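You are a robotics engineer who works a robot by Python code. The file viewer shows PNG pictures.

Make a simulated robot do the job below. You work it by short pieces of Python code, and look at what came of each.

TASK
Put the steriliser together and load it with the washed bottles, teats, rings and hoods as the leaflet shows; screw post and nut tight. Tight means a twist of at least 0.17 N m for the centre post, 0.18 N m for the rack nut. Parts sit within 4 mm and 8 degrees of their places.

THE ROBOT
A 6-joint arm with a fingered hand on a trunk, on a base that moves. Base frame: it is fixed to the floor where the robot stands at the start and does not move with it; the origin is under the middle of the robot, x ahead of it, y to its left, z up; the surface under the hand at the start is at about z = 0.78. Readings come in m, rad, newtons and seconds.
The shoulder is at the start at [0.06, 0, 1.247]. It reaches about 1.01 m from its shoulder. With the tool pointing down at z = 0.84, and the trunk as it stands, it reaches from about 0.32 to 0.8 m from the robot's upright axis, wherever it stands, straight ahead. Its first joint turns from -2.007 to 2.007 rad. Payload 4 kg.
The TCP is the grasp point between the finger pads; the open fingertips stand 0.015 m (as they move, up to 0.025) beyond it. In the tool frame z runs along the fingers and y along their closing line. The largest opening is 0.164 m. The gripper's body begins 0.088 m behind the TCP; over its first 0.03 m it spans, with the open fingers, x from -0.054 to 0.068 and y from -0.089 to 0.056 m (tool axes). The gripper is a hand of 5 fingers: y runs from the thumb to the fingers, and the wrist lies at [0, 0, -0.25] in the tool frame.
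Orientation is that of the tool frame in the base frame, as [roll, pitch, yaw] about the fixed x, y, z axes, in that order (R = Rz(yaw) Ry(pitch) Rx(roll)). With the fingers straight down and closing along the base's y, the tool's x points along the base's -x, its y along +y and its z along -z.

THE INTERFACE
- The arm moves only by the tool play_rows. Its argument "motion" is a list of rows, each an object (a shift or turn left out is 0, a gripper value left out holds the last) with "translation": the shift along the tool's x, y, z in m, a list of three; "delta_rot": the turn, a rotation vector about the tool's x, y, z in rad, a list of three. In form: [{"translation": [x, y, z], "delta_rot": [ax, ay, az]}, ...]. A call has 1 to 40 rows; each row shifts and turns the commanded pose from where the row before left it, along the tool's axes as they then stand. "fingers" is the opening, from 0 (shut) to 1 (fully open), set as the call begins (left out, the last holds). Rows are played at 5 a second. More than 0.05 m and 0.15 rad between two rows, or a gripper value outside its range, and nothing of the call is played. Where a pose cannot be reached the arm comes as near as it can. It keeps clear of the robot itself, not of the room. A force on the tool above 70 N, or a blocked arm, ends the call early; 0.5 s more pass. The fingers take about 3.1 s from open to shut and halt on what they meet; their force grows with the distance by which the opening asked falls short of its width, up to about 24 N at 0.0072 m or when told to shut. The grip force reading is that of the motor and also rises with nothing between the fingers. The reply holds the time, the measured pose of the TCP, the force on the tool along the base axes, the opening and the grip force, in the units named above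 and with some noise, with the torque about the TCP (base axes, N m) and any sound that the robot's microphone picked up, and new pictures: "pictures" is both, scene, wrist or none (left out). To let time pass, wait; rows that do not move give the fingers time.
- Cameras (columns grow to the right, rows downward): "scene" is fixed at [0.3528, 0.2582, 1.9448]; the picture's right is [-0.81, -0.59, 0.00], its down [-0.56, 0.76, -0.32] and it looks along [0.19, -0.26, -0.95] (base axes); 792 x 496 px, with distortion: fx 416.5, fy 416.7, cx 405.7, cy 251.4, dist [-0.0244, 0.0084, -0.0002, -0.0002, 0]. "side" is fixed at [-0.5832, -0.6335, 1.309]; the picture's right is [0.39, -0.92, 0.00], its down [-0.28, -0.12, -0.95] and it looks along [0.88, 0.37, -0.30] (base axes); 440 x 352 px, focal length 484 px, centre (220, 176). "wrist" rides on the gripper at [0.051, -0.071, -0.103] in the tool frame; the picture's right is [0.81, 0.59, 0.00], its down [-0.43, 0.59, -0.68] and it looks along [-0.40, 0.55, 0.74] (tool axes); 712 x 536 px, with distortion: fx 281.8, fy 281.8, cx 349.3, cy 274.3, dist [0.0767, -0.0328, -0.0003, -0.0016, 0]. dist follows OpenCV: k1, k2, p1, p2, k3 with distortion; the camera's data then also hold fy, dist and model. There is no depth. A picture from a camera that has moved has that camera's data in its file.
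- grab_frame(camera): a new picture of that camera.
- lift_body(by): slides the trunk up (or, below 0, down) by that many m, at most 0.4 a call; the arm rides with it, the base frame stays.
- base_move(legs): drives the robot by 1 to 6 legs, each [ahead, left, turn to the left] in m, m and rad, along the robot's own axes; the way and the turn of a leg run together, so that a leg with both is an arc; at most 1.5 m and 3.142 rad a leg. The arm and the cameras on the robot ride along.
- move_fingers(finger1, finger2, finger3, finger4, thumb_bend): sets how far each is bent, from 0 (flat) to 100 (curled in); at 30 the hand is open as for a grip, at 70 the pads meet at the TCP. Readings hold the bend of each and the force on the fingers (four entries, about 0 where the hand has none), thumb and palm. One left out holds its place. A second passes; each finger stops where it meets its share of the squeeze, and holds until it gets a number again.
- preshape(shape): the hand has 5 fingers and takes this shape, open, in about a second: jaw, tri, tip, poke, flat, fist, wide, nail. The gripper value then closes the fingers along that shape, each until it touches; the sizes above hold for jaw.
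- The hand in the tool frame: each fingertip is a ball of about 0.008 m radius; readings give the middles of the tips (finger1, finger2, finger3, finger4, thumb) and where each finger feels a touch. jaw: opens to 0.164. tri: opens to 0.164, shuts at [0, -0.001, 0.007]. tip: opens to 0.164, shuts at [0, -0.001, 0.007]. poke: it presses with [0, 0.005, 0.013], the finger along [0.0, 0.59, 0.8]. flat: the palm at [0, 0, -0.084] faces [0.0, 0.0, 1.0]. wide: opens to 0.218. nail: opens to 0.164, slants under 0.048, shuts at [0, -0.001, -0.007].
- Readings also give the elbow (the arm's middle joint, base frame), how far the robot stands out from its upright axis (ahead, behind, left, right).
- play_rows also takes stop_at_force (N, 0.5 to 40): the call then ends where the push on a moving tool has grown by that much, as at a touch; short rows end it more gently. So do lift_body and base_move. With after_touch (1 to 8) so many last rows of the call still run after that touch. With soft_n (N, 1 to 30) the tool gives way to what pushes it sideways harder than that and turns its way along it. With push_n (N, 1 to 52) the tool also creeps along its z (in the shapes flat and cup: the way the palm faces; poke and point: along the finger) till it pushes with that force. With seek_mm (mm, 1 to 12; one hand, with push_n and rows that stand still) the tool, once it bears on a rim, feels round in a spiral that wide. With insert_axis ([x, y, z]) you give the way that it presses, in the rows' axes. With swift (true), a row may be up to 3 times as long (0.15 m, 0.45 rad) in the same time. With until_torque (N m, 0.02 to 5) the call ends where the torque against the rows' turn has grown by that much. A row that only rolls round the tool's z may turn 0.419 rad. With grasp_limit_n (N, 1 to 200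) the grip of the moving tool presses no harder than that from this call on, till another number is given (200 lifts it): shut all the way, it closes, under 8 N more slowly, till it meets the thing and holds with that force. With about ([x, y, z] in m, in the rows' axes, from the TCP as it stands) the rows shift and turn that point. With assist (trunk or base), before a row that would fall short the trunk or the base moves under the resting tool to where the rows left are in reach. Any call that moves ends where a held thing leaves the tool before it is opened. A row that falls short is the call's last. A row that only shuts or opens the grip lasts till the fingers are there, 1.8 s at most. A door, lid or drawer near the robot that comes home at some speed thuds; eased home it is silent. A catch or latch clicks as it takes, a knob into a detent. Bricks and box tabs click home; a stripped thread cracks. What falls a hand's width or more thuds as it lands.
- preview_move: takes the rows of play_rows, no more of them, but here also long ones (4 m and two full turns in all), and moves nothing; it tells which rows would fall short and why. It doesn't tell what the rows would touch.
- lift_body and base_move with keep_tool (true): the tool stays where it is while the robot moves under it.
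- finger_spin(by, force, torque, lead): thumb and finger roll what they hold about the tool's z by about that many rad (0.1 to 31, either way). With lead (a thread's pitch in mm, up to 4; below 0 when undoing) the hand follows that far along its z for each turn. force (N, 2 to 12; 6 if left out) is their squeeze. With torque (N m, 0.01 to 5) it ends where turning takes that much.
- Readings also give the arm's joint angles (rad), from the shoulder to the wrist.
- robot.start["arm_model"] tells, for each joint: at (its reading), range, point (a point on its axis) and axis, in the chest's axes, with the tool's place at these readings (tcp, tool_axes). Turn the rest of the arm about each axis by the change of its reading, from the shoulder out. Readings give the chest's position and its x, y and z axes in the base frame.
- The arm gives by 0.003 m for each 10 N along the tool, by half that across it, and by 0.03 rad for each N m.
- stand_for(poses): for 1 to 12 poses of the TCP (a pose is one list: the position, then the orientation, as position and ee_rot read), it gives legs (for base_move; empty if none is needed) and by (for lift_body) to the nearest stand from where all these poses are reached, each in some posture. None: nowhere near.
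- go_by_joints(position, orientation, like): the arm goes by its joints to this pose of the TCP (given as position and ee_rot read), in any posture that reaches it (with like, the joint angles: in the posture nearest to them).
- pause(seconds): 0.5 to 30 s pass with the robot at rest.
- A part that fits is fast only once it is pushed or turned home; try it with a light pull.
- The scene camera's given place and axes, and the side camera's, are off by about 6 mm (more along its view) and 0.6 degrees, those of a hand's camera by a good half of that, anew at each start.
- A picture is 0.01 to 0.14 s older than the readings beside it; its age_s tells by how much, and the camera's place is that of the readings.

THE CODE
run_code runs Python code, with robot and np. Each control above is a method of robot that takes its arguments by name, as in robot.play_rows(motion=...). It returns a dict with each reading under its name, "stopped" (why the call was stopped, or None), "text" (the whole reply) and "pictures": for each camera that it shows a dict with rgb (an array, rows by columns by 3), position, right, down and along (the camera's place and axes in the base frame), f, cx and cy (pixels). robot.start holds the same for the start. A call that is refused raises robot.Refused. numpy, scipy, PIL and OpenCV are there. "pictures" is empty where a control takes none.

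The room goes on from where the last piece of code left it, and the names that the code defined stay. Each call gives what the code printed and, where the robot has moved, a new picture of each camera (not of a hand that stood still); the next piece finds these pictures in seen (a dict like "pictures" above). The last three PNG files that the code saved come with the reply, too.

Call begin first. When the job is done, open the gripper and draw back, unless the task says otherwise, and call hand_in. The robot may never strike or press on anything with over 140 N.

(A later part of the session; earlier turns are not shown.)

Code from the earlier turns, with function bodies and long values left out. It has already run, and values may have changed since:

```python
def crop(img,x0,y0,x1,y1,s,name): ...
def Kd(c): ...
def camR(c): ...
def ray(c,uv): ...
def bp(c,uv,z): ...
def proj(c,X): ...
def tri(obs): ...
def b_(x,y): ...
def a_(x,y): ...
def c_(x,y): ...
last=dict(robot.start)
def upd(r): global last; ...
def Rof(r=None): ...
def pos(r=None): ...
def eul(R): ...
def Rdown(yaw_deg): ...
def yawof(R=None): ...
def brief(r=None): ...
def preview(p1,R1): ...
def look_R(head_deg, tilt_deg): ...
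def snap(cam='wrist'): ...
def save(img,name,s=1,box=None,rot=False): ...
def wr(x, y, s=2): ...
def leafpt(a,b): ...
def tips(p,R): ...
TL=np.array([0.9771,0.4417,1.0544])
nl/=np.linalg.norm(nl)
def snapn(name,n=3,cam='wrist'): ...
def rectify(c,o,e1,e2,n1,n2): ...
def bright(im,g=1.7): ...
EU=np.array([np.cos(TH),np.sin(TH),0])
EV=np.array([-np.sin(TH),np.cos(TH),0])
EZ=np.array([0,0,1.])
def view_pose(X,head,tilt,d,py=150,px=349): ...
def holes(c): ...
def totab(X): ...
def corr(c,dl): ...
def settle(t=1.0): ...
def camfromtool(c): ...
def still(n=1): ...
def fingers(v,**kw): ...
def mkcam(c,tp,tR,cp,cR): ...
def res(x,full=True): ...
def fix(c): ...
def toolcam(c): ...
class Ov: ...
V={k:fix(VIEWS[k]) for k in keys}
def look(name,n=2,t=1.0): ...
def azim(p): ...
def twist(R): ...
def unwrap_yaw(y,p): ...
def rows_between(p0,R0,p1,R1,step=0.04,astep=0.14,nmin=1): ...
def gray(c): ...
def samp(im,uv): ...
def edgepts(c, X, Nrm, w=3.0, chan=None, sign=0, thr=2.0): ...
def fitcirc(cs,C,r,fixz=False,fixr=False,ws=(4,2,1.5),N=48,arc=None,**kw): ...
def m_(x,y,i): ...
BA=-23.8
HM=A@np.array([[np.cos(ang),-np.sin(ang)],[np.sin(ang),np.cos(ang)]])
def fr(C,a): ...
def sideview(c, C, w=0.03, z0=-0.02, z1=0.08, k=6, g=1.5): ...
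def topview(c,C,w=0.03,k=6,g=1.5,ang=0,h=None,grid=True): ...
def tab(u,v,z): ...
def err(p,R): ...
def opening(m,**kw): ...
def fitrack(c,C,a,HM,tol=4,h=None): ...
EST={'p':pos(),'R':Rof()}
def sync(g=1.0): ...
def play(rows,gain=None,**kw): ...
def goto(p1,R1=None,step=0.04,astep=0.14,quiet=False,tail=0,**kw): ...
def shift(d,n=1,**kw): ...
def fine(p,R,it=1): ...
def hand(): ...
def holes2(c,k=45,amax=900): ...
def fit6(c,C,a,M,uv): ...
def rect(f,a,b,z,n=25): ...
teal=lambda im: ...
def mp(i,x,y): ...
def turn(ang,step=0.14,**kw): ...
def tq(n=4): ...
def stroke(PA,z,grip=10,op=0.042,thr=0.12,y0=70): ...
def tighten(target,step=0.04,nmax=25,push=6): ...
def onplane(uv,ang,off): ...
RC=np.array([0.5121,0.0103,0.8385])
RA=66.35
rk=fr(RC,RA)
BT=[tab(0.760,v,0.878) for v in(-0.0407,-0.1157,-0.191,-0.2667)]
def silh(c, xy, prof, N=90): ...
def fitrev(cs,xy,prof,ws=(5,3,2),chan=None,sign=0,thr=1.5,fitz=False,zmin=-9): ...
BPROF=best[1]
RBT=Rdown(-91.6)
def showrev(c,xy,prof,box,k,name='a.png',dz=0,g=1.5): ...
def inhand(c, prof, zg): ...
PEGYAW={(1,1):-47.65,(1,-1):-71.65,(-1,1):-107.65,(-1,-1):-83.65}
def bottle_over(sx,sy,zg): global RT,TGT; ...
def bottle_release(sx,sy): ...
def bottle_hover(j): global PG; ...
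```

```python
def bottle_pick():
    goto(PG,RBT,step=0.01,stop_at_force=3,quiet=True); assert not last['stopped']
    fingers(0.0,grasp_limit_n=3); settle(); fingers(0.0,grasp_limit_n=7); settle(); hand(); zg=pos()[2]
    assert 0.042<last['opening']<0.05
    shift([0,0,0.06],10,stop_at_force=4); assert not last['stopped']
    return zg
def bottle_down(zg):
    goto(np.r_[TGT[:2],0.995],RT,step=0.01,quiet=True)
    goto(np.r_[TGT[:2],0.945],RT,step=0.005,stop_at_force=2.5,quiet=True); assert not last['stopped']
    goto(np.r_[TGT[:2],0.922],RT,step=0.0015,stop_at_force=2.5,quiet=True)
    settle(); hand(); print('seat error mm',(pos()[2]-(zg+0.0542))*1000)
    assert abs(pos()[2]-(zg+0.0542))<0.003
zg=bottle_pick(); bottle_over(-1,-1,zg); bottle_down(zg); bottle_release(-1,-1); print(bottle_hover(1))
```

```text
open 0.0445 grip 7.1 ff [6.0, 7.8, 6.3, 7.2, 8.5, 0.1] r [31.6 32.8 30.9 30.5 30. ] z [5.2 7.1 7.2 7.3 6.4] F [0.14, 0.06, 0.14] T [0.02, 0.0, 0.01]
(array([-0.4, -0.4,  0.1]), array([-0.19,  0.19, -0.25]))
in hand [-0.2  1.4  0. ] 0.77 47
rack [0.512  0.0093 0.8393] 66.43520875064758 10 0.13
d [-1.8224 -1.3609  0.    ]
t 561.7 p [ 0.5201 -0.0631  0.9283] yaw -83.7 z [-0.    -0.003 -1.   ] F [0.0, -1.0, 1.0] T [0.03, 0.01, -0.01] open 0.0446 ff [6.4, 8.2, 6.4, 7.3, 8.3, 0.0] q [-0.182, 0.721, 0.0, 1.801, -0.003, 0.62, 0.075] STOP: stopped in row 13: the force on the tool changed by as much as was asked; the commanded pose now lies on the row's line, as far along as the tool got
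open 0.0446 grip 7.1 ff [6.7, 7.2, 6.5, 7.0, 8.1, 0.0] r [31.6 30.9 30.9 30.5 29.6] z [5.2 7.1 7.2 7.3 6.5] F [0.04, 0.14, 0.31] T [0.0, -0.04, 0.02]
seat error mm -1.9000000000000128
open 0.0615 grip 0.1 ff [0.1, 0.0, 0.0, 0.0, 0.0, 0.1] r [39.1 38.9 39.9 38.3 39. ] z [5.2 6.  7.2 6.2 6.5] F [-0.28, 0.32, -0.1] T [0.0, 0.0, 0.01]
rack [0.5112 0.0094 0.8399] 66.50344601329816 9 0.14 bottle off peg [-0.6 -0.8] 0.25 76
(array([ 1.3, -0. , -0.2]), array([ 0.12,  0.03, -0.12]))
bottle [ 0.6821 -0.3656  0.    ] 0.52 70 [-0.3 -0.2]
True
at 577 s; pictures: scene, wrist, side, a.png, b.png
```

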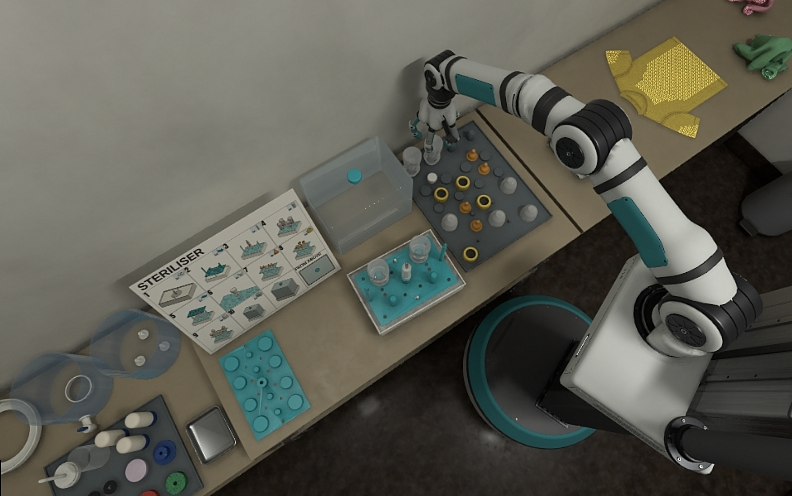

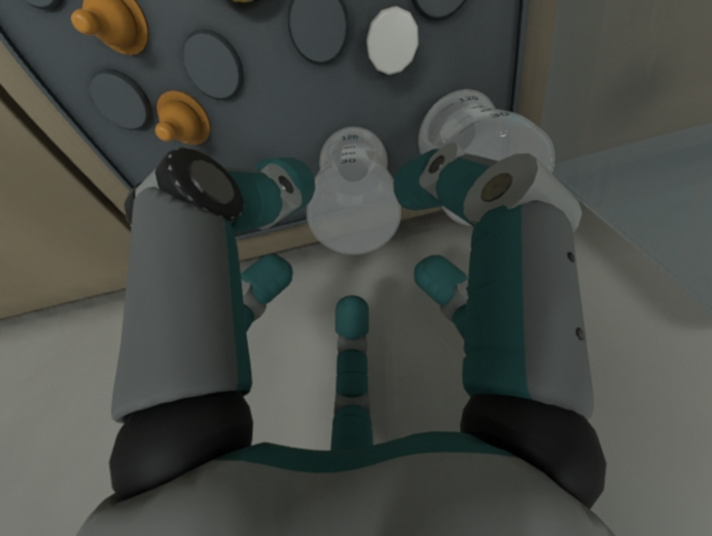

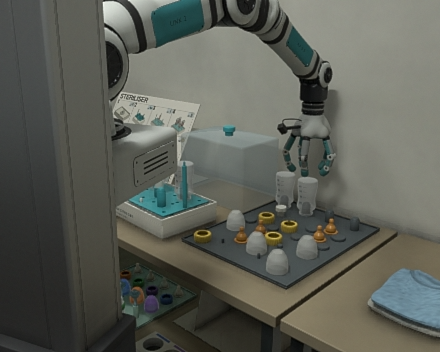

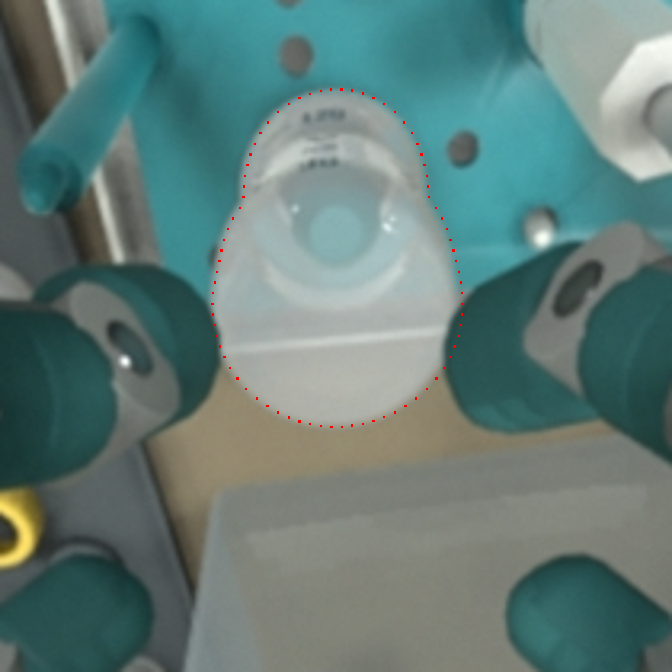

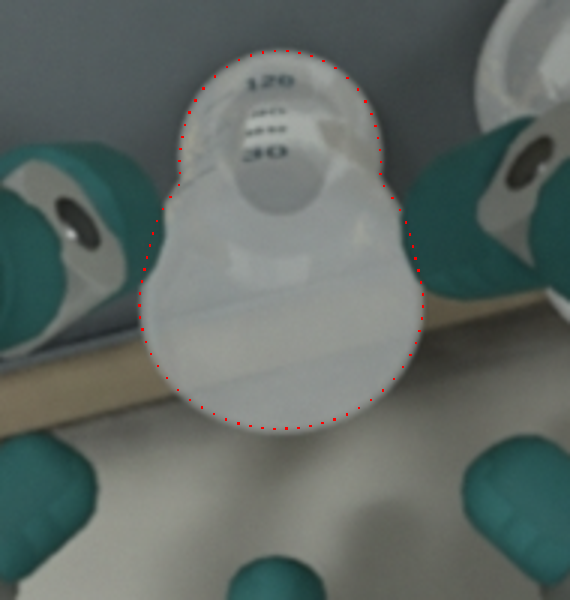

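```python
zg=bottle_pick(); bottle_over(1,1,zg)
```

```text
open 0.0433 grip 6.1 ff [6.2, 6.6, 7.2, 4.7, 8.2, 0.0] r [30.5 33.  31.9 31.2 29.4] z [5.7 6.  6.2 5.7 7. ] F [-0.01, 0.03, 0.08] T [0.01, -0.02, 0.01]
(array([-0.4,  1.1, -1.4]), array([ 0.28,  0.21, -0.  ]))
in hand [-0.5  2.7  0. ] 0.52 48
rack [0.5125 0.0097 0.8384] 66.47126639986385 8 0.23
d [-2.4751 -1.      0.    ]
at 596 s; pictures: scene, wrist, side, a.png
```

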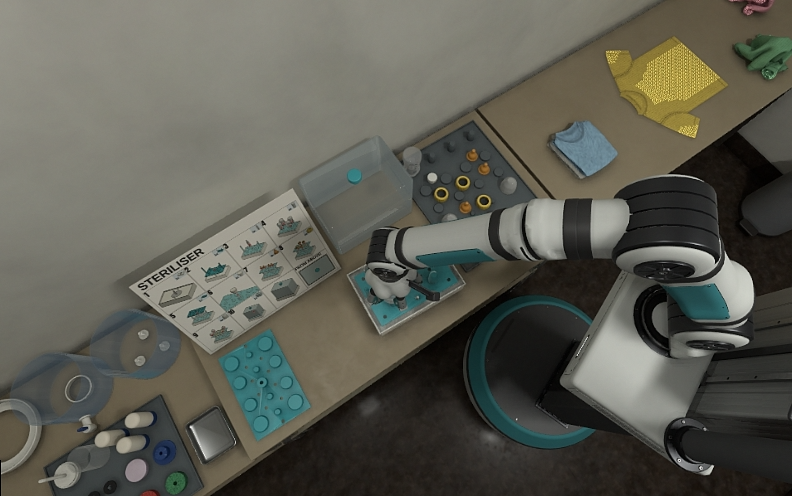

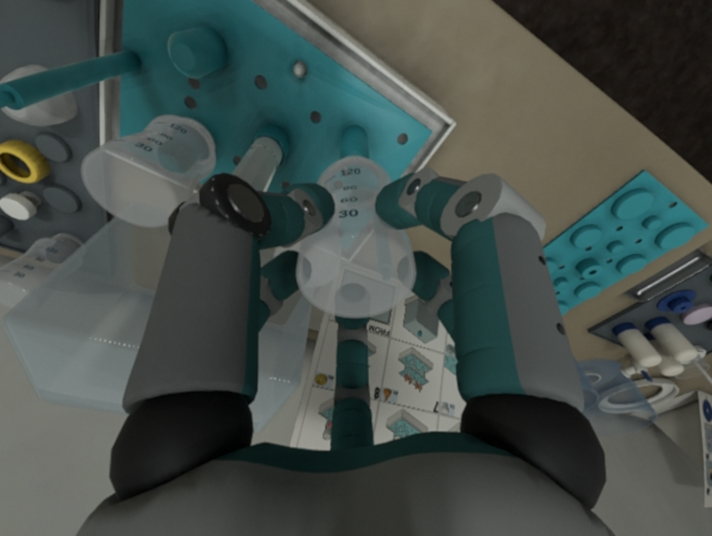

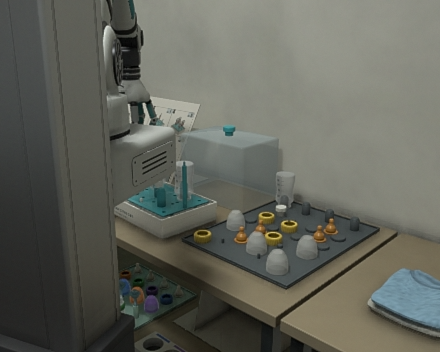

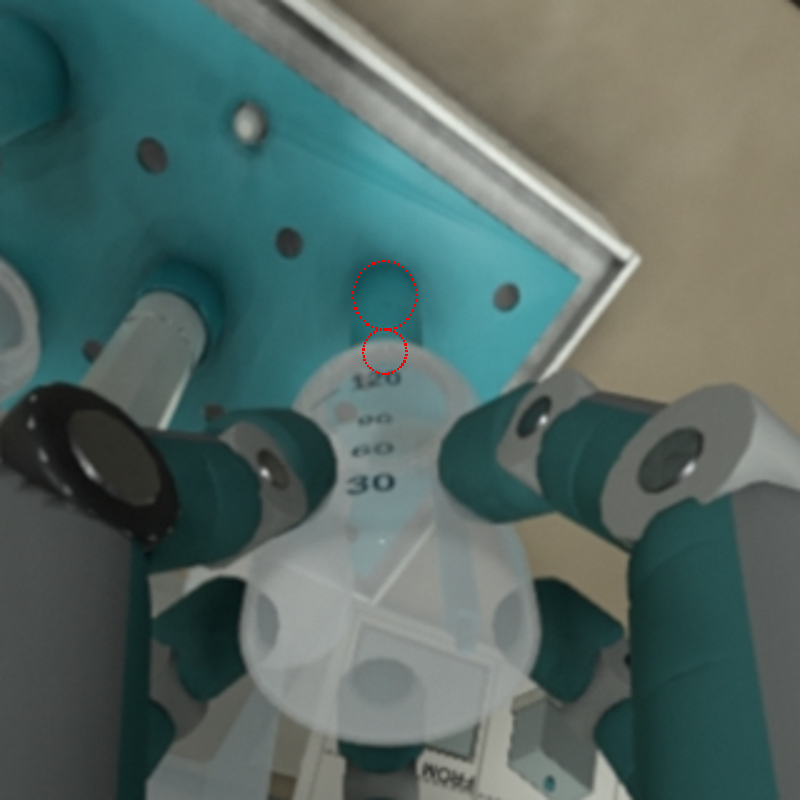

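```python
TGT=EST['p']+0.65*(TGT-EST['p'])
bottle_down(zg); bottle_release(1,1)
print('lid side', [totab(bp(V['o3'],u,0.78)) for u in[(549,75),(546,160)]])
goto(np.r_[EST['p'][:2],1.05],quiet=True); opening(0.066)
goto(tab(0.62,-0.10,1.05),RBT,quiet=True)
goto(np.r_[BT[0][:2],1.02],RBT); c=look('o9')
```

```text
t 602.0 p [0.5012 0.0824 0.9287] yaw -47.7 z [-0.003  0.004 -1.   ] F [-0.3, -0.5, -0.1] T [-0.01, -0.04, 0.0] open 0.0436 ff [6.4, 7.7, 8.6, 4.7, 8.2, 0.1] q [-0.443, 0.766, 0.0, 1.705, 0.005, 0.667, -0.3] STOP: stopped in row 12: the force on the tool changed by as much as was asked; the commanded pose now lies on the row's line, as far along as the tool got
open 0.0436 grip 7.1 ff [6.4, 7.6, 8.5, 4.7, 8.2, 0.0] r [30.5 33.1 31.9 31.4 29.4] z [5.7 6.8 6.2 6.6 7. ] F [0.12, 0.02, 0.61] T [-0.01, -0.02, -0.03]
seat error mm -1.4000000000000679
open 0.0624 grip 0.1 ff [0.0, 0.0, 0.0, 0.0, 0.0, 0.0] r [38.5 39.2 40.4 39.8 39.4] z [6.1 7.4 7.2 6.5 6.6] F [0.2, 0.12, -0.01] T [-0.01, 0.01, 0.0]
rack [0.5128 0.0103 0.8374] 66.39392016367084 8 0.2 bottle off peg [1.5 1.1] 0.44 68
lid side [array([0.7594, 0.0303, 0.78  ]), array([0.8236, 0.0372, 0.78  ])]
t 615.1 p [ 0.7116 -0.2952  1.021 ] yaw -91.4 z [-0.001 -0.001 -1.   ] F [-0.2, 0.6, -0.2] T [0.0, 0.01, -0.01] open 0.0656 ff [0.1, 0.0, 0.0, 0.0, 0.0, 0.0] q [0.19, 1.077, 0.0, 0.855, 0.0, 1.206, -0.164]
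at 616 s; pictures: scene, wrist, side, a.png
```

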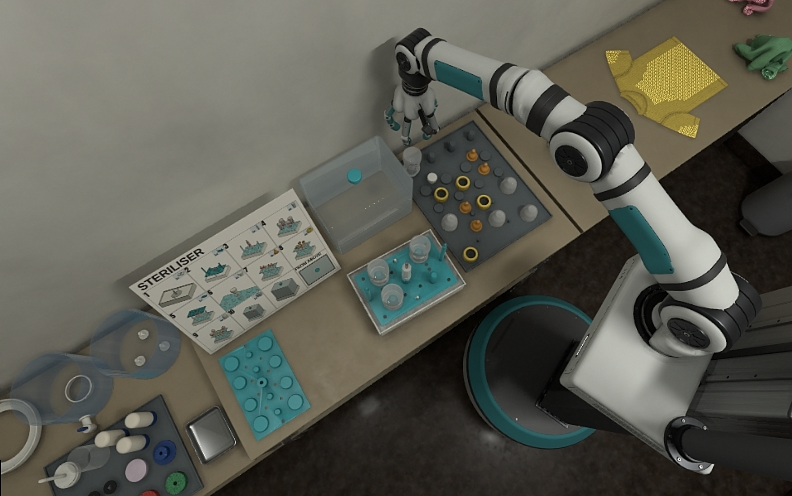

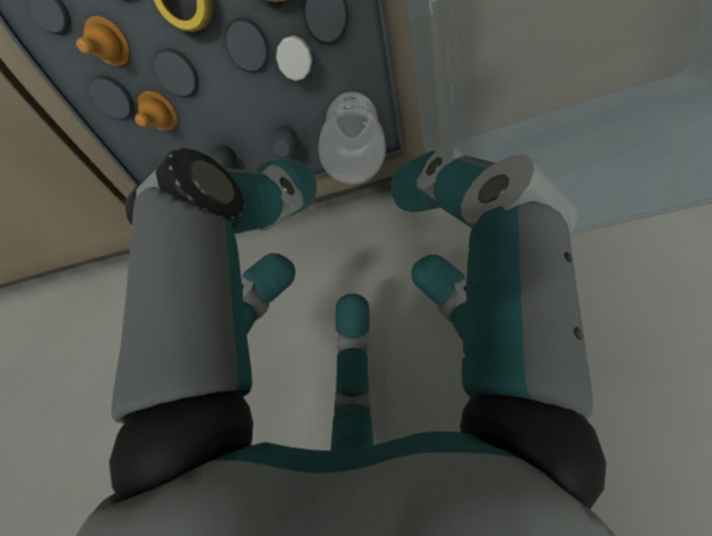

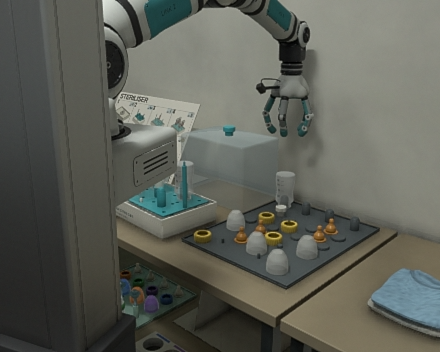

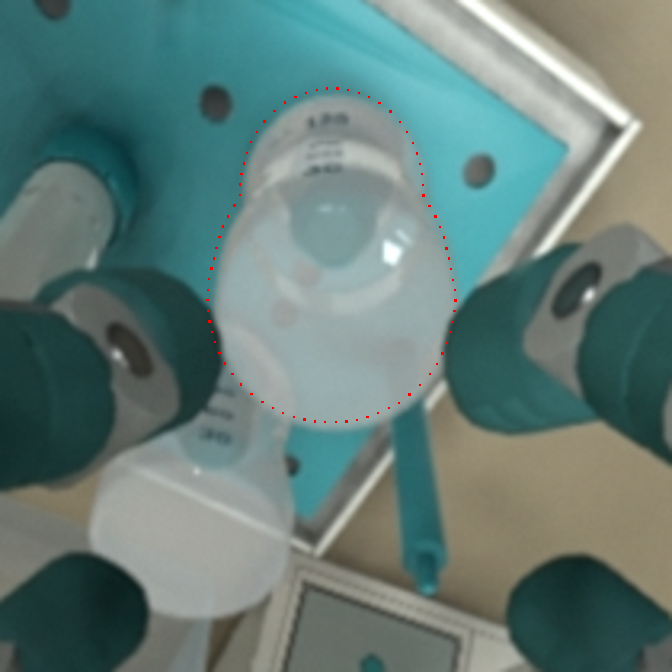

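```python
x,e,n=fitrev([V['o9']],BT[0],BPROF); print(x,e,n,BT[0])
p=np.r_[BT[0][:2]-0.001*EV[:2],0.925]
goto(p,RBT,step=0.005,stop_at_force=2); assert not last['stopped']
c=look('o3'); x,e,n=fitrev([c],BT[0],BPROF); print('bottle',x,e,n,((x-BT[0])[:2]*1000).round(1),pos())
PG=np.r_[0.5*(x[:2]+BT[0][:2]),0.877]
goto(PG,RBT,step=0.004,stop_at_force=2); settle(); hand()
```

```text
[ 0.71   -0.2949  0.    ] 0.23 80 [ 0.7106 -0.2949  0.885 ]
t 620.5 p [ 0.7113 -0.2951  0.9231] yaw -91.6 z [ 0.003 -0.001 -1.   ] F [0.4, 0.1, -0.4] T [0.03, 0.03, -0.02] open 0.0656 ff [0.2, 0.0, 0.0, 0.1, 0.1, 0.0] q [0.188, 1.222, 0.0, 0.838, 0.0, 1.079, -0.164]  
bottle [ 0.7102 -0.2954  0.    ] 0.26 68 [-0.4 -0.5] [ 0.7115 -0.2952  0.9235]
t 624.6 p [ 0.7111 -0.295   0.877 ] yaw -91.6 z [ 0.003 -0.002 -1.   ] F [0.0, -0.5, 0.0] T [0.02, -0.01, 0.02] open 0.0656 ff [0.1, 0.0, 0.0, 0.0, 0.0, 0.0] q [0.188, 1.316, 0.0, 0.784, 0.0, 1.037, -0.164]  
open 0.0656 grip 0.1 ff [0.0, 0.1, 0.0, 0.0, 0.1, 0.0] r [40.5 40.7 40.8 40.6 41.4] z [6.7 6.9 7.  6.9 6.3] F [0.08, -0.11, -0.05] T [-0.02, -0.02, -0.01]
at 626 s; pictures: scene, wrist, side
```

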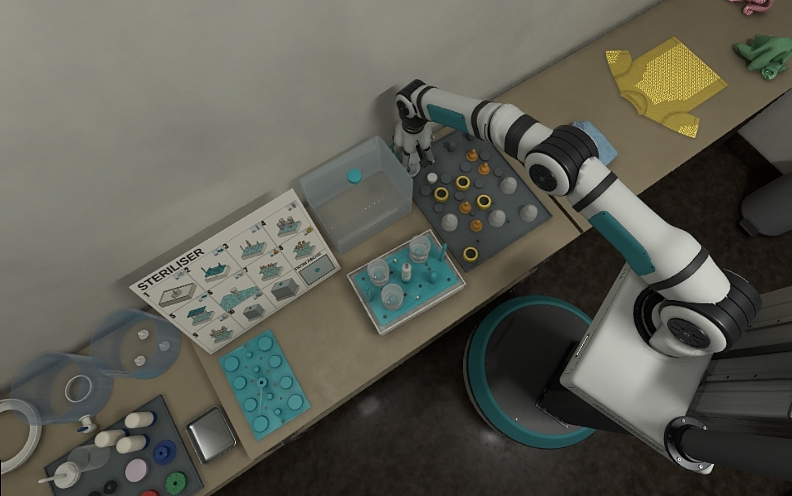

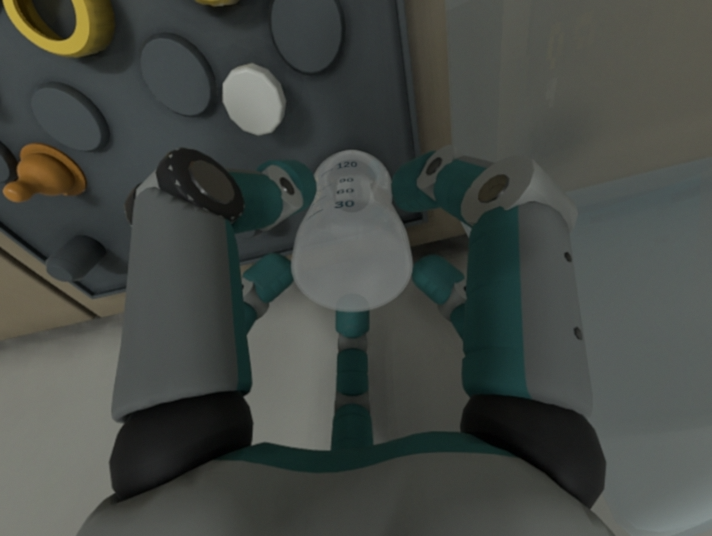

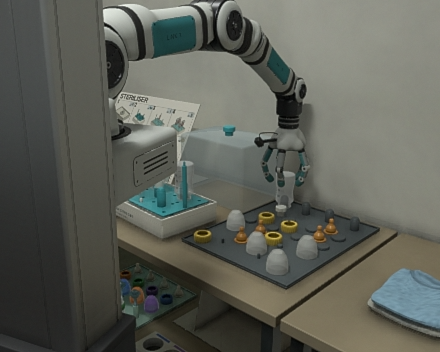

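```python
zg=bottle_pick(); shift(-0.03*EV+0.01*EZ,2)
goto(np.r_[EST['p'][:2],1.11],step=0.035,quiet=True)
bottle_over(-1,1,zg); bottle_down(zg); bottle_release(-1,1)
goto(np.r_[EST['p'][:2],1.08],quiet=True)
```

```text
open 0.0479 grip 7.1 ff [6.0, 5.2, 5.3, 5.7, 5.7, 0.0] r [31.  31.2 29.9 30.  32.4] z [6.6 5.8 6.3 7.5 5.9] F [0.34, 0.1, 0.0] T [0.0, -0.03, 0.0]
(array([ 0.6,  0.6, -1.1]), array([ 0.03, -0.1 , -0.01]))
in hand [ 0.6  0.2 -0. ] 0.66 36
rack [0.511  0.0079 0.8388] 66.13266456149724 7 0.22
d [-0.9653 -2.0937  0.    ]
t 648.8 p [ 0.4523 -0.0338  0.9289] yaw -107.6 z [-0.002 -0.    -1.   ] F [0.1, -0.1, 0.5] T [-0.03, 0.0, -0.01] open 0.0486 ff [6.3, 5.5, 5.4, 5.9, 5.8, 0.1] q [-0.269, 0.614, 0.0, 2.012, 0.005, 0.515, 0.569] STOP: stopped in row 13: the force on the tool changed by as much as was asked; the commanded pose now lies on the row's line, as far along as the tool got
open 0.0486 grip 7.0 ff [6.3, 5.4, 5.4, 5.9, 5.8, 0.0] r [31.  31.5 29.9 30.5 31.5] z [6.6 6.3 6.3 6.3 5.4] F [-0.01, 0.07, 0.19] T [-0.03, -0.02, 0.0]
seat error mm -2.000000000000113
open 0.0615 grip 0.0 ff [0.0, 0.0, 0.0, 0.1, 0.0, 0.0] r [39.5 37.4 38.6 39.1 38.7] z [6.1 7.  6.8 7.3 6.2] F [0.21, -0.02, -0.18] T [0.0, 0.04, -0.03]
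rack [0.5106 0.0093 0.8381] 66.24465659538353 7 0.22 bottle off peg [-0.  -0.1] 0.24 79
at 657 s; pictures: scene, wrist, side, a.png
```

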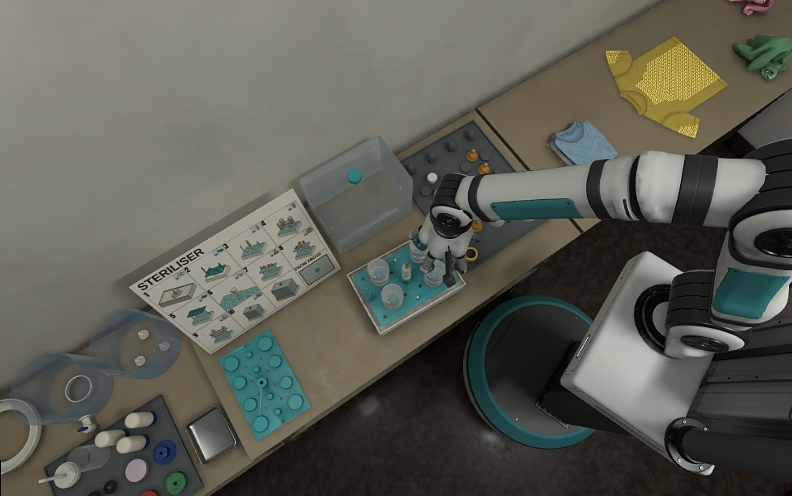

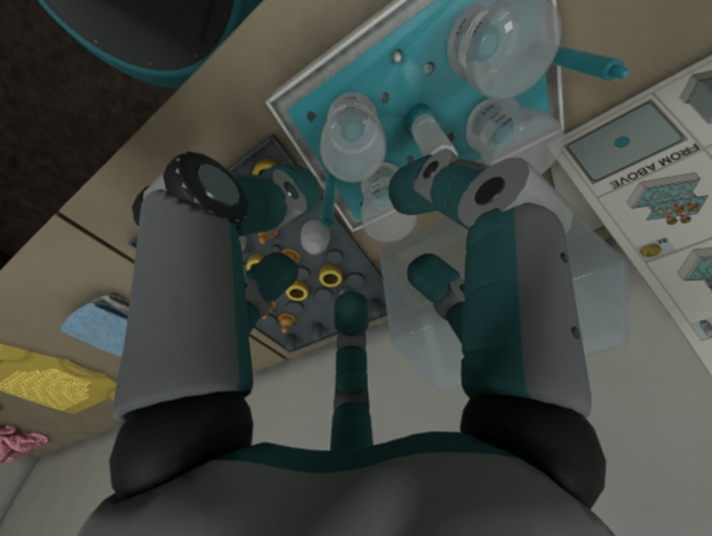

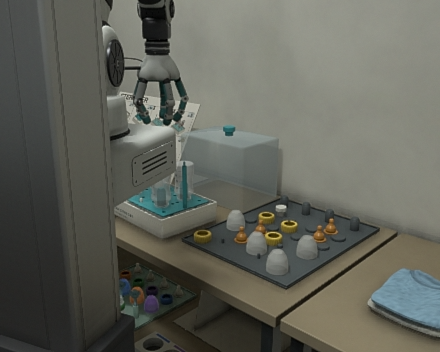

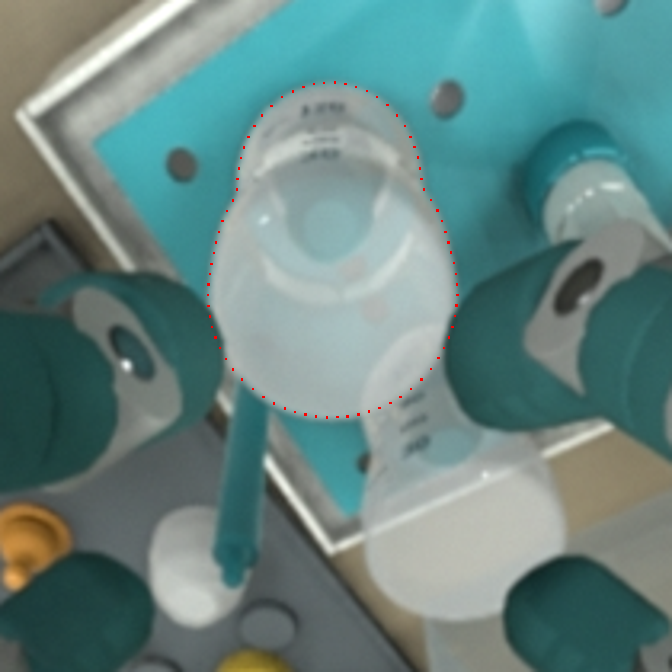

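```python
def drive_to_v(v,u=-0.003):
    x,y,h=last['robot x, y, heading']; d=tab(u,v,0)[:2]-[x,y]
    a=d[0]*np.cos(h)+d[1]*np.sin(h); l=-d[0]*np.sin(h)+d[1]*np.cos(h)
    r=upd(robot.base_move(legs=[[float(a),float(l),float(-h)]])); print(r['stopped'],r['robot x, y, heading'],totab(np.r_[r['robot x, y, heading'][:2],0])); settle(); sync(1)
goto(np.r_[EST['p'][:2],1.10],Rdown(-78),quiet=True)
drive_to_v(0.25)
upd(robot.preshape(shape='wide'))
cs=[]
for i,(h,t,d,py) in enumerate([(BA,0,0.36,150),(BA-90,0,0.37,150)]):
    p,R=view_pose(RC,h,t,d,py); p[2]=max(p[2],1.03); goto(p,R,quiet=True); c=look('k%d'%(i+2)); cs.append(c)
    C,a,n,e=fitrack(c,RC,RA,HM,h=holes2(c,31,400)); print(C,a,n,e)
    o=Ov(c,(200,0,500,290),3)
    for sx in(1,-1):
        for sy in(1,-1):
            peg=fr(C,a)(sx*0.0614,sy*0.0377,0); pr=[(z+C[2]-0.784,r) for z,r in BPROF]
            x,e2,n2=fitrev([c],peg,pr,ws=(3,2)); print(sx,sy,((x-peg)[:2]*1000).round(1),e2,n2)
            for q in o.px(silh(c,peg,pr)[2]): o.d.rectangle([q[0]-.7,q[1]-.7,q[0]+.7,q[1]+.7],fill='red')
    o.save('ab'[i]+'.png')
```

```text
None [0.0872, 0.2441, 0.003] [0.0003 0.2592 0.    ]
[0.5119 0.0112 0.8383] 66.58659520232685 9 0.12
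1 1 [1.2 1.6] 0.3 66
1 -1 [ 0.  -0.6] 0.26 72
-1 1 [ 0.  -0.1] 0.23 80
-1 -1 [ 0.4 -1.8] 0.25 72
[0.5118 0.0108 0.8396] 66.40653257904617 9 0.12
1 1 [0.5 0.9] 0.47 68
1 -1 [-1.3 -0.5] 0.25 74
-1 1 [-1.1 -0.7] 0.27 72
-1 -1 [-0.7 -1.8] 0.27 74
at 671 s; pictures: scene, wrist, side, a.png, b.png
```

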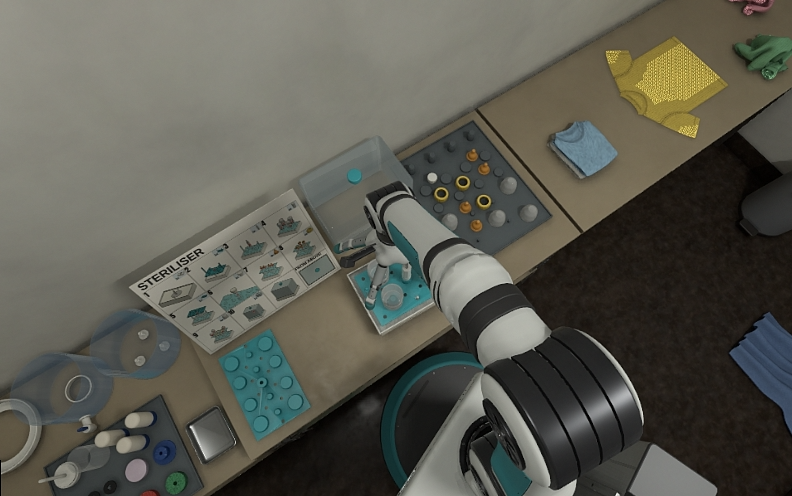

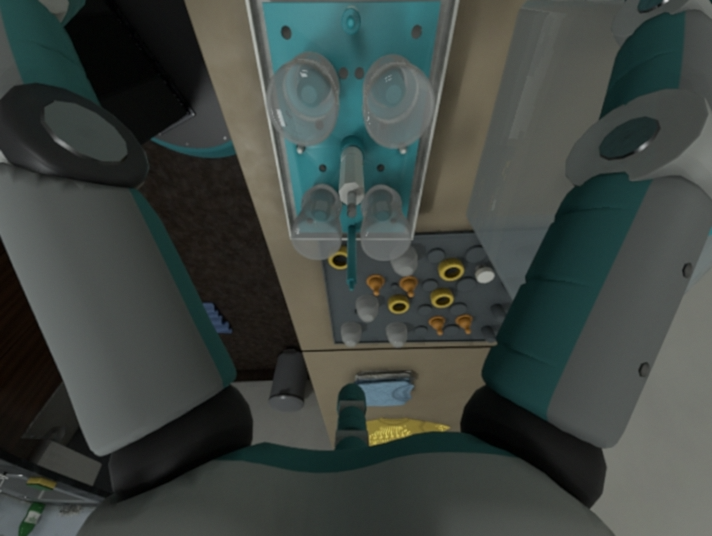

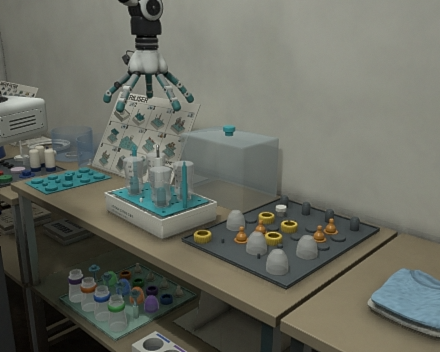

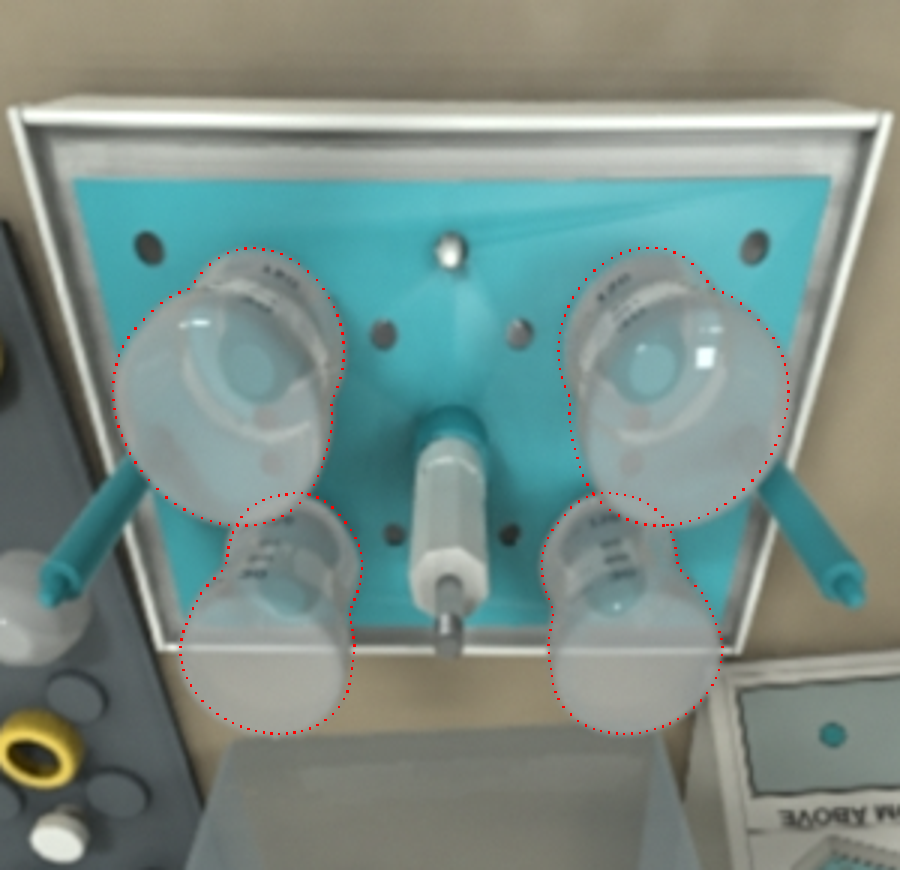

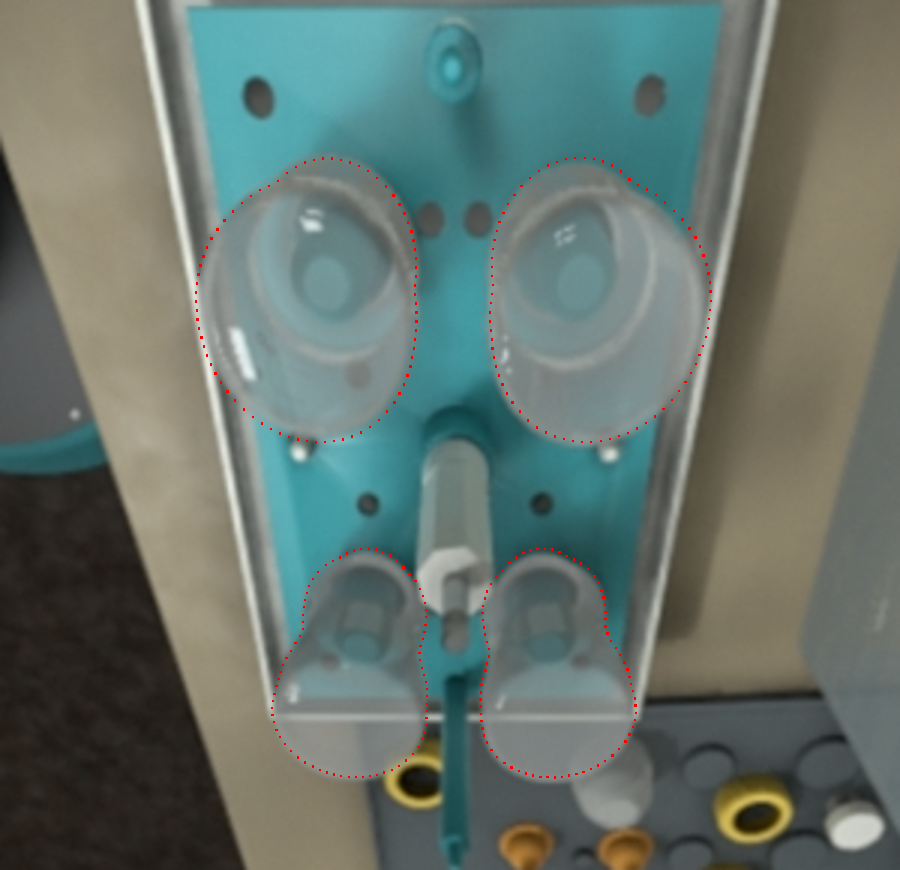

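```python
goto([0.58,0.30,1.10],Rdown(-74),quiet=True)
R3=look_R(-18.4,30)
p2=leafpt(0.25,0.62)+nl*0.085+EZ*0.01; tp=tips(p2,R3); print(p2,(tp-TL)@nl,tp[:,2])
goto(p2,R3,step=0.025); c=look('l3',4); save(bright(c['rgbf'],1.6),'a.png',3,box=(130,0,580,330),rot=True)
R2C=np.array([0.657,0.447,0.79])
goto(pos()+nl*0.08+EZ*0.03,quiet=True)
for i,(h,t,d,py) in enumerate([(-20,-10,0.29,150),(-110,0,0.28,150),(70,0,0.28,150)]):
    p,R=view_pose(R2C,h,t,d,py); tp=tips(p,R); assert ((tp-TL)@nl).min()>0.04,((tp-TL)@nl)
    goto(p,R,quiet=True); look('u%d'%i)
save(np.hstack([topview(V['u%d'%i],R2C+EZ*-0.006,0.095,3,1.5,-21,0.135) for i in range(3)]),'b.png')
```

```text
[0.7889 0.396  0.9373] [0.1491 0.0794 0.0365 0.0789 0.1504] [0.8993 0.9641 1.0063 0.964  0.9011]
t 677.7 p [0.7888 0.3956 0.9373] yaw -68.4 z [ 0.476 -0.166 -0.864] F [-1.1, -0.1, -0.3] T [0.0, 0.01, -0.01] open 0.2168 ff [0.0, 0.0, 0.1, 0.0, 0.0, 0.0] q [-0.353, 0.829, 0.0, 1.676, -1.012, 0.386, 0.956]
at 692 s; pictures: scene, wrist, side, a.png, b.png
```

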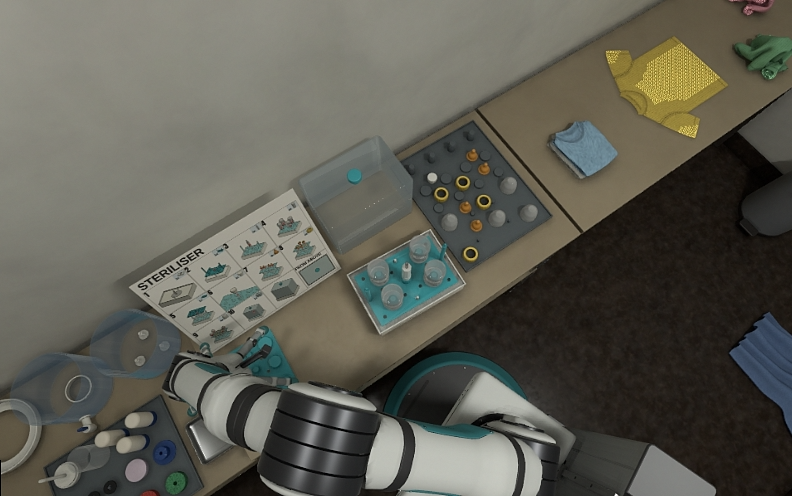

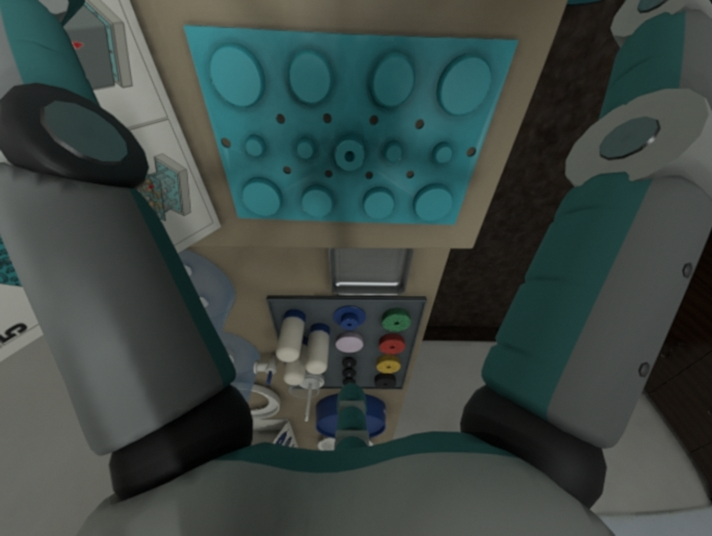

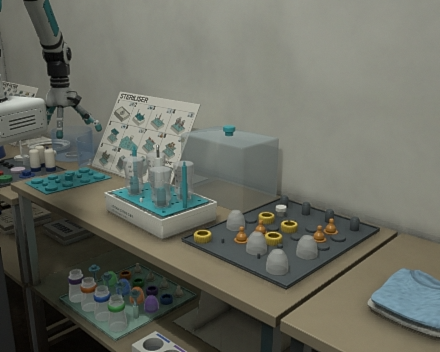

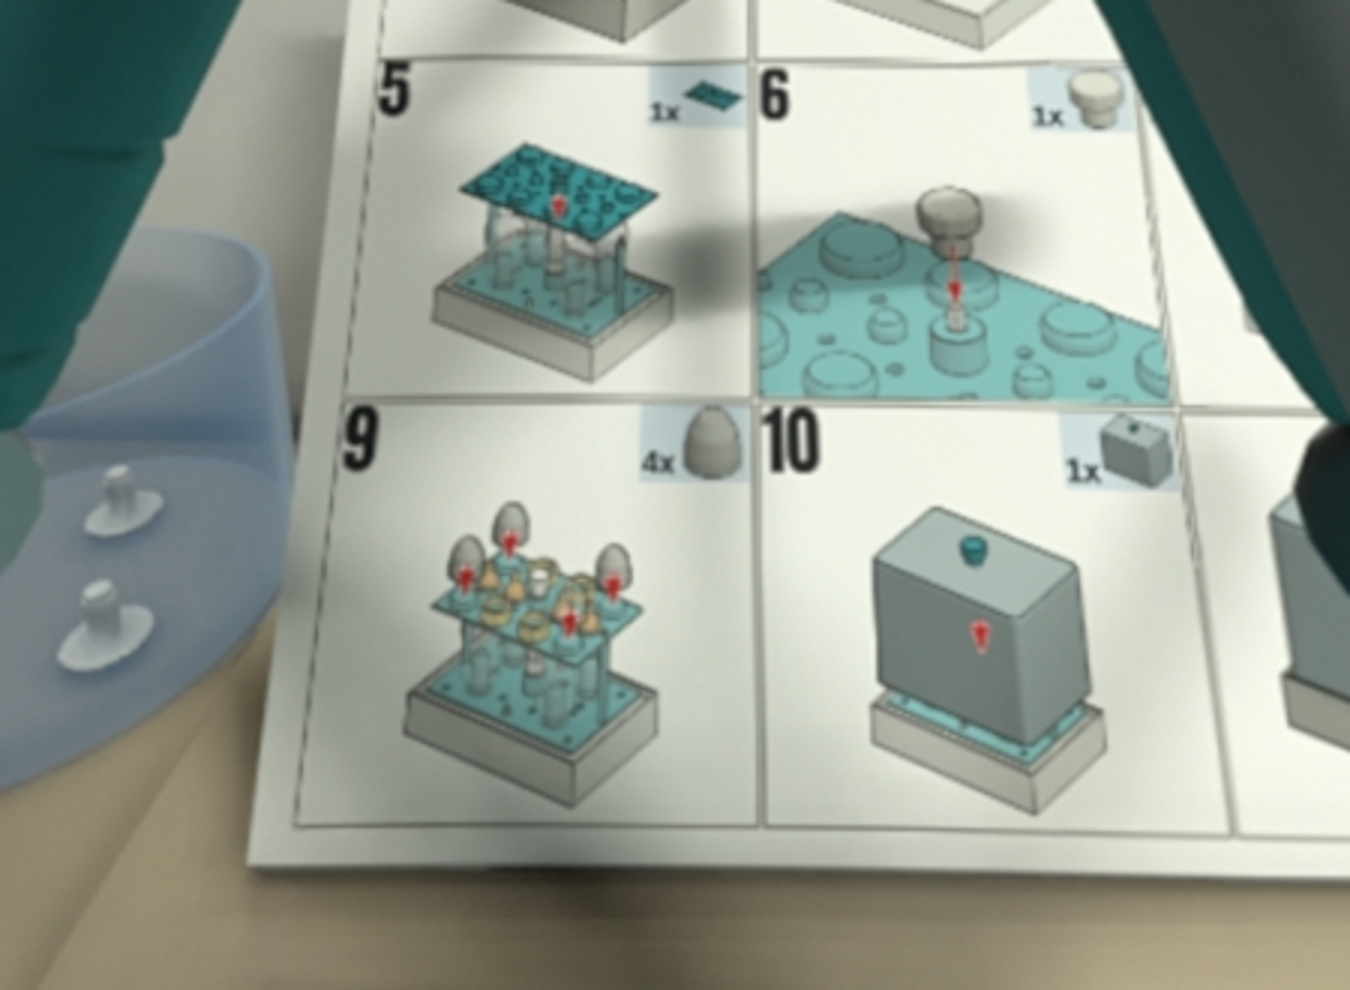

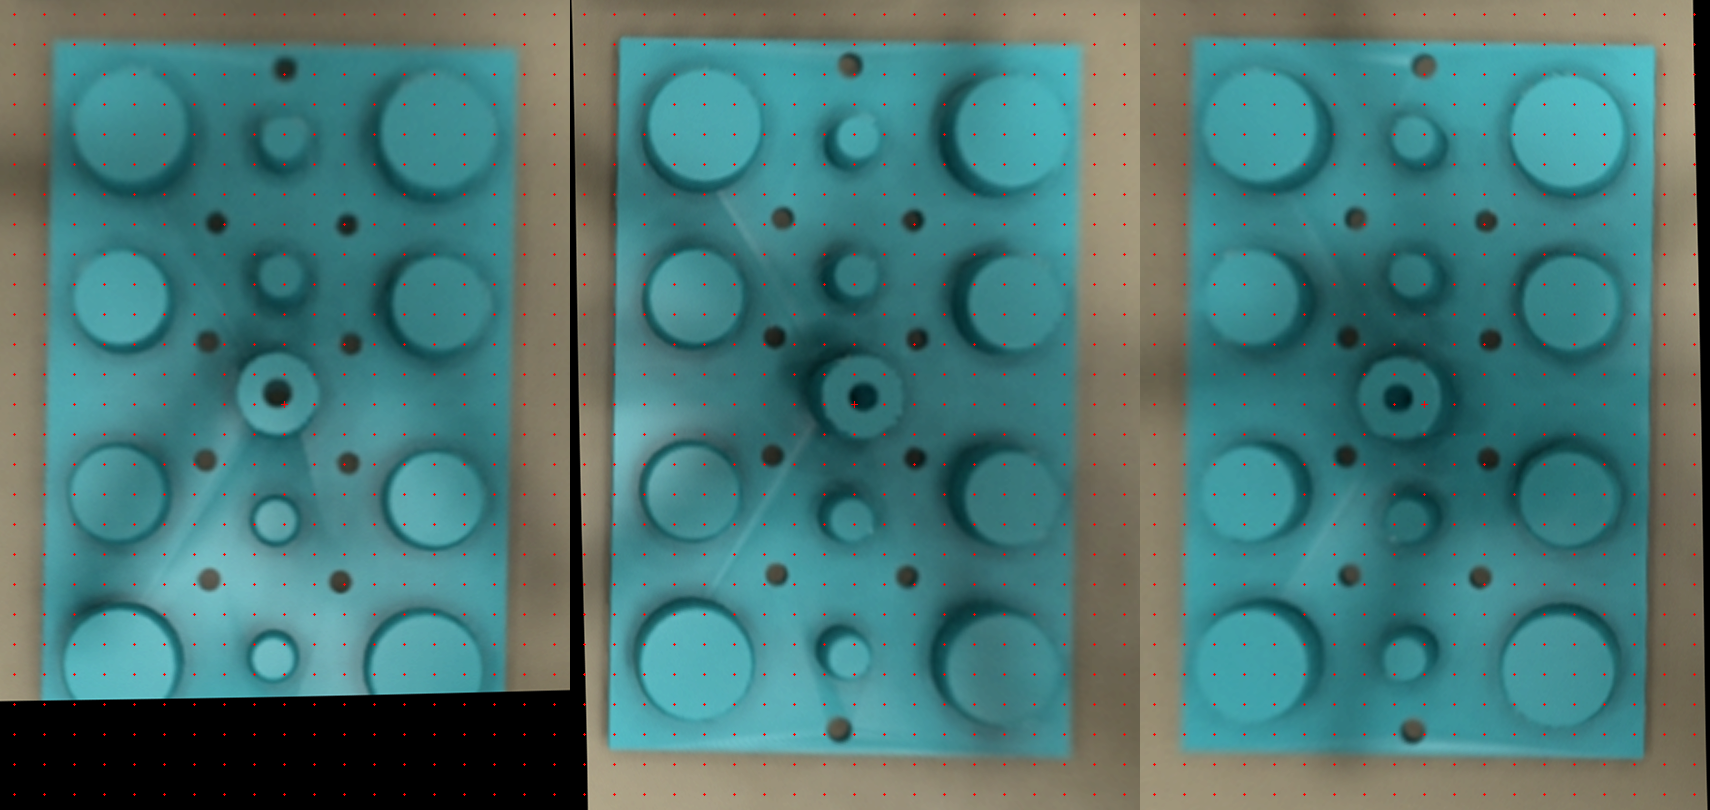

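```python
HM2=np.array([(111,0),(-111,0)]+[(a*59.5,b*21.8) for a in(1,-1) for b in(1,-1)]+[(a*19.8,b*23.8) for a in(1,-1) for b in(1,-1)])/1000
fits=[]
for i in range(3):
    r_=fitrack(V['u%d'%i],[0.6595,0.448,0.784],-22,HM2); print(r_); fits.append(r_)
R2C=np.mean([f[0] for f in fits],0); R2A=np.mean([f[1] for f in fits]); r2=fr(R2C,R2A); print(R2C,R2A)
def loc(X,C,a):
    A=np.array(X)-C; a=np.radians(a); return np.array([A[0]*np.cos(a)+A[1]*np.sin(a),-A[0]*np.sin(a)+A[1]*np.cos(a),A[2]])
us=[V['u%d'%i] for i in range(3)]
x,e,n=fitcirc(us,r2(0,0,0.016),0.005,sign=1,ws=(5,3,2)); print('bore',(loc(x[:3],R2C,R2A)*1000).round(1),x[3],e,n)
x,e,n=fitcirc(us,x[:3],0.0135,sign=-1,ws=(3,2)); print('hub',(loc(x[:3],R2C,R2A)*1000).round(1),x[3],e,n)
for nm,pts,r_,h_ in[('small',[(41,0),(87,0),(-41,0),(-87,0)],0.007,0.009),('med',[(a*32.5,b*52.5) for a in(1,-1) for b in(1,-1)],0.0155,0.008),('large',[(a*89,b*50.5) for a in(1,-1) for b in(1,-1)],0.0185,0.008)]:
    for p in pts:
        x,e,n=fitcirc(us,r2(p[0]/1000,p[1]/1000,h_),r_,sign=-1,ws=(3,2,1.5)); print(nm,(loc(x[:3],R2C,R2A)*1000).round(1),round(x[3]*1000,1),e,n)
c=V['l3']
save(np.hstack([sideview(V[k],r2(*p),0.03,-0.03,0.05,6) for k,p in[('u1',(0,0,0)),('u1',(0.087,0,0)),('u1',(0.0325,-0.0525,0)),('u1',(0.089,-0.0505,0)),('u0',(0.087,0,0))]]),'a.png')
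```

```text
(array([0.6585, 0.4487, 0.7833]), np.float64(-22.095591057965287), 9, 0.07)
(array([0.6604, 0.4491, 0.7829]), np.float64(-21.93136158513421), 10, 0.06)
(array([0.6599, 0.4484, 0.7828]), np.float64(-21.973099898016265), 10, 0.06)
[0.6596 0.4487 0.783 ] -22.000017513705256
bore [ 0.5  0.2 17.2] 0.004454798209733959 0.15 144
hub [ 0.4  0.1 15.9] 0.01284201681737731 0.35 143
small [40.2  0.1  7.6] 6.8 0.18 144
small [85.   0.2  7.5] 6.7 0.16 135
small [-39.5   0.    7.2] 6.7 0.25 129
small [-85.4  -0.1   6.8] 6.6 0.5 136
med [32.3 51.9  7.7] 15.0 0.21 142
med [ 32.2 -51.6   7.8] 15.1 0.22 132
med [-31.4  51.8   7.5] 14.9 0.15 130
med [-31.4 -51.7   7.6] 15.1 0.2 127
large [88.1 50.   7.6] 18.0 0.16 144
large [ 87.9 -49.5   7.8] 18.0 0.16 132
large [-87.1  49.8   7.5] 17.9 0.18 121
large [-87.3 -49.7   7.4] 18.0 0.17 112
at 692 s; pictures: a.png
```

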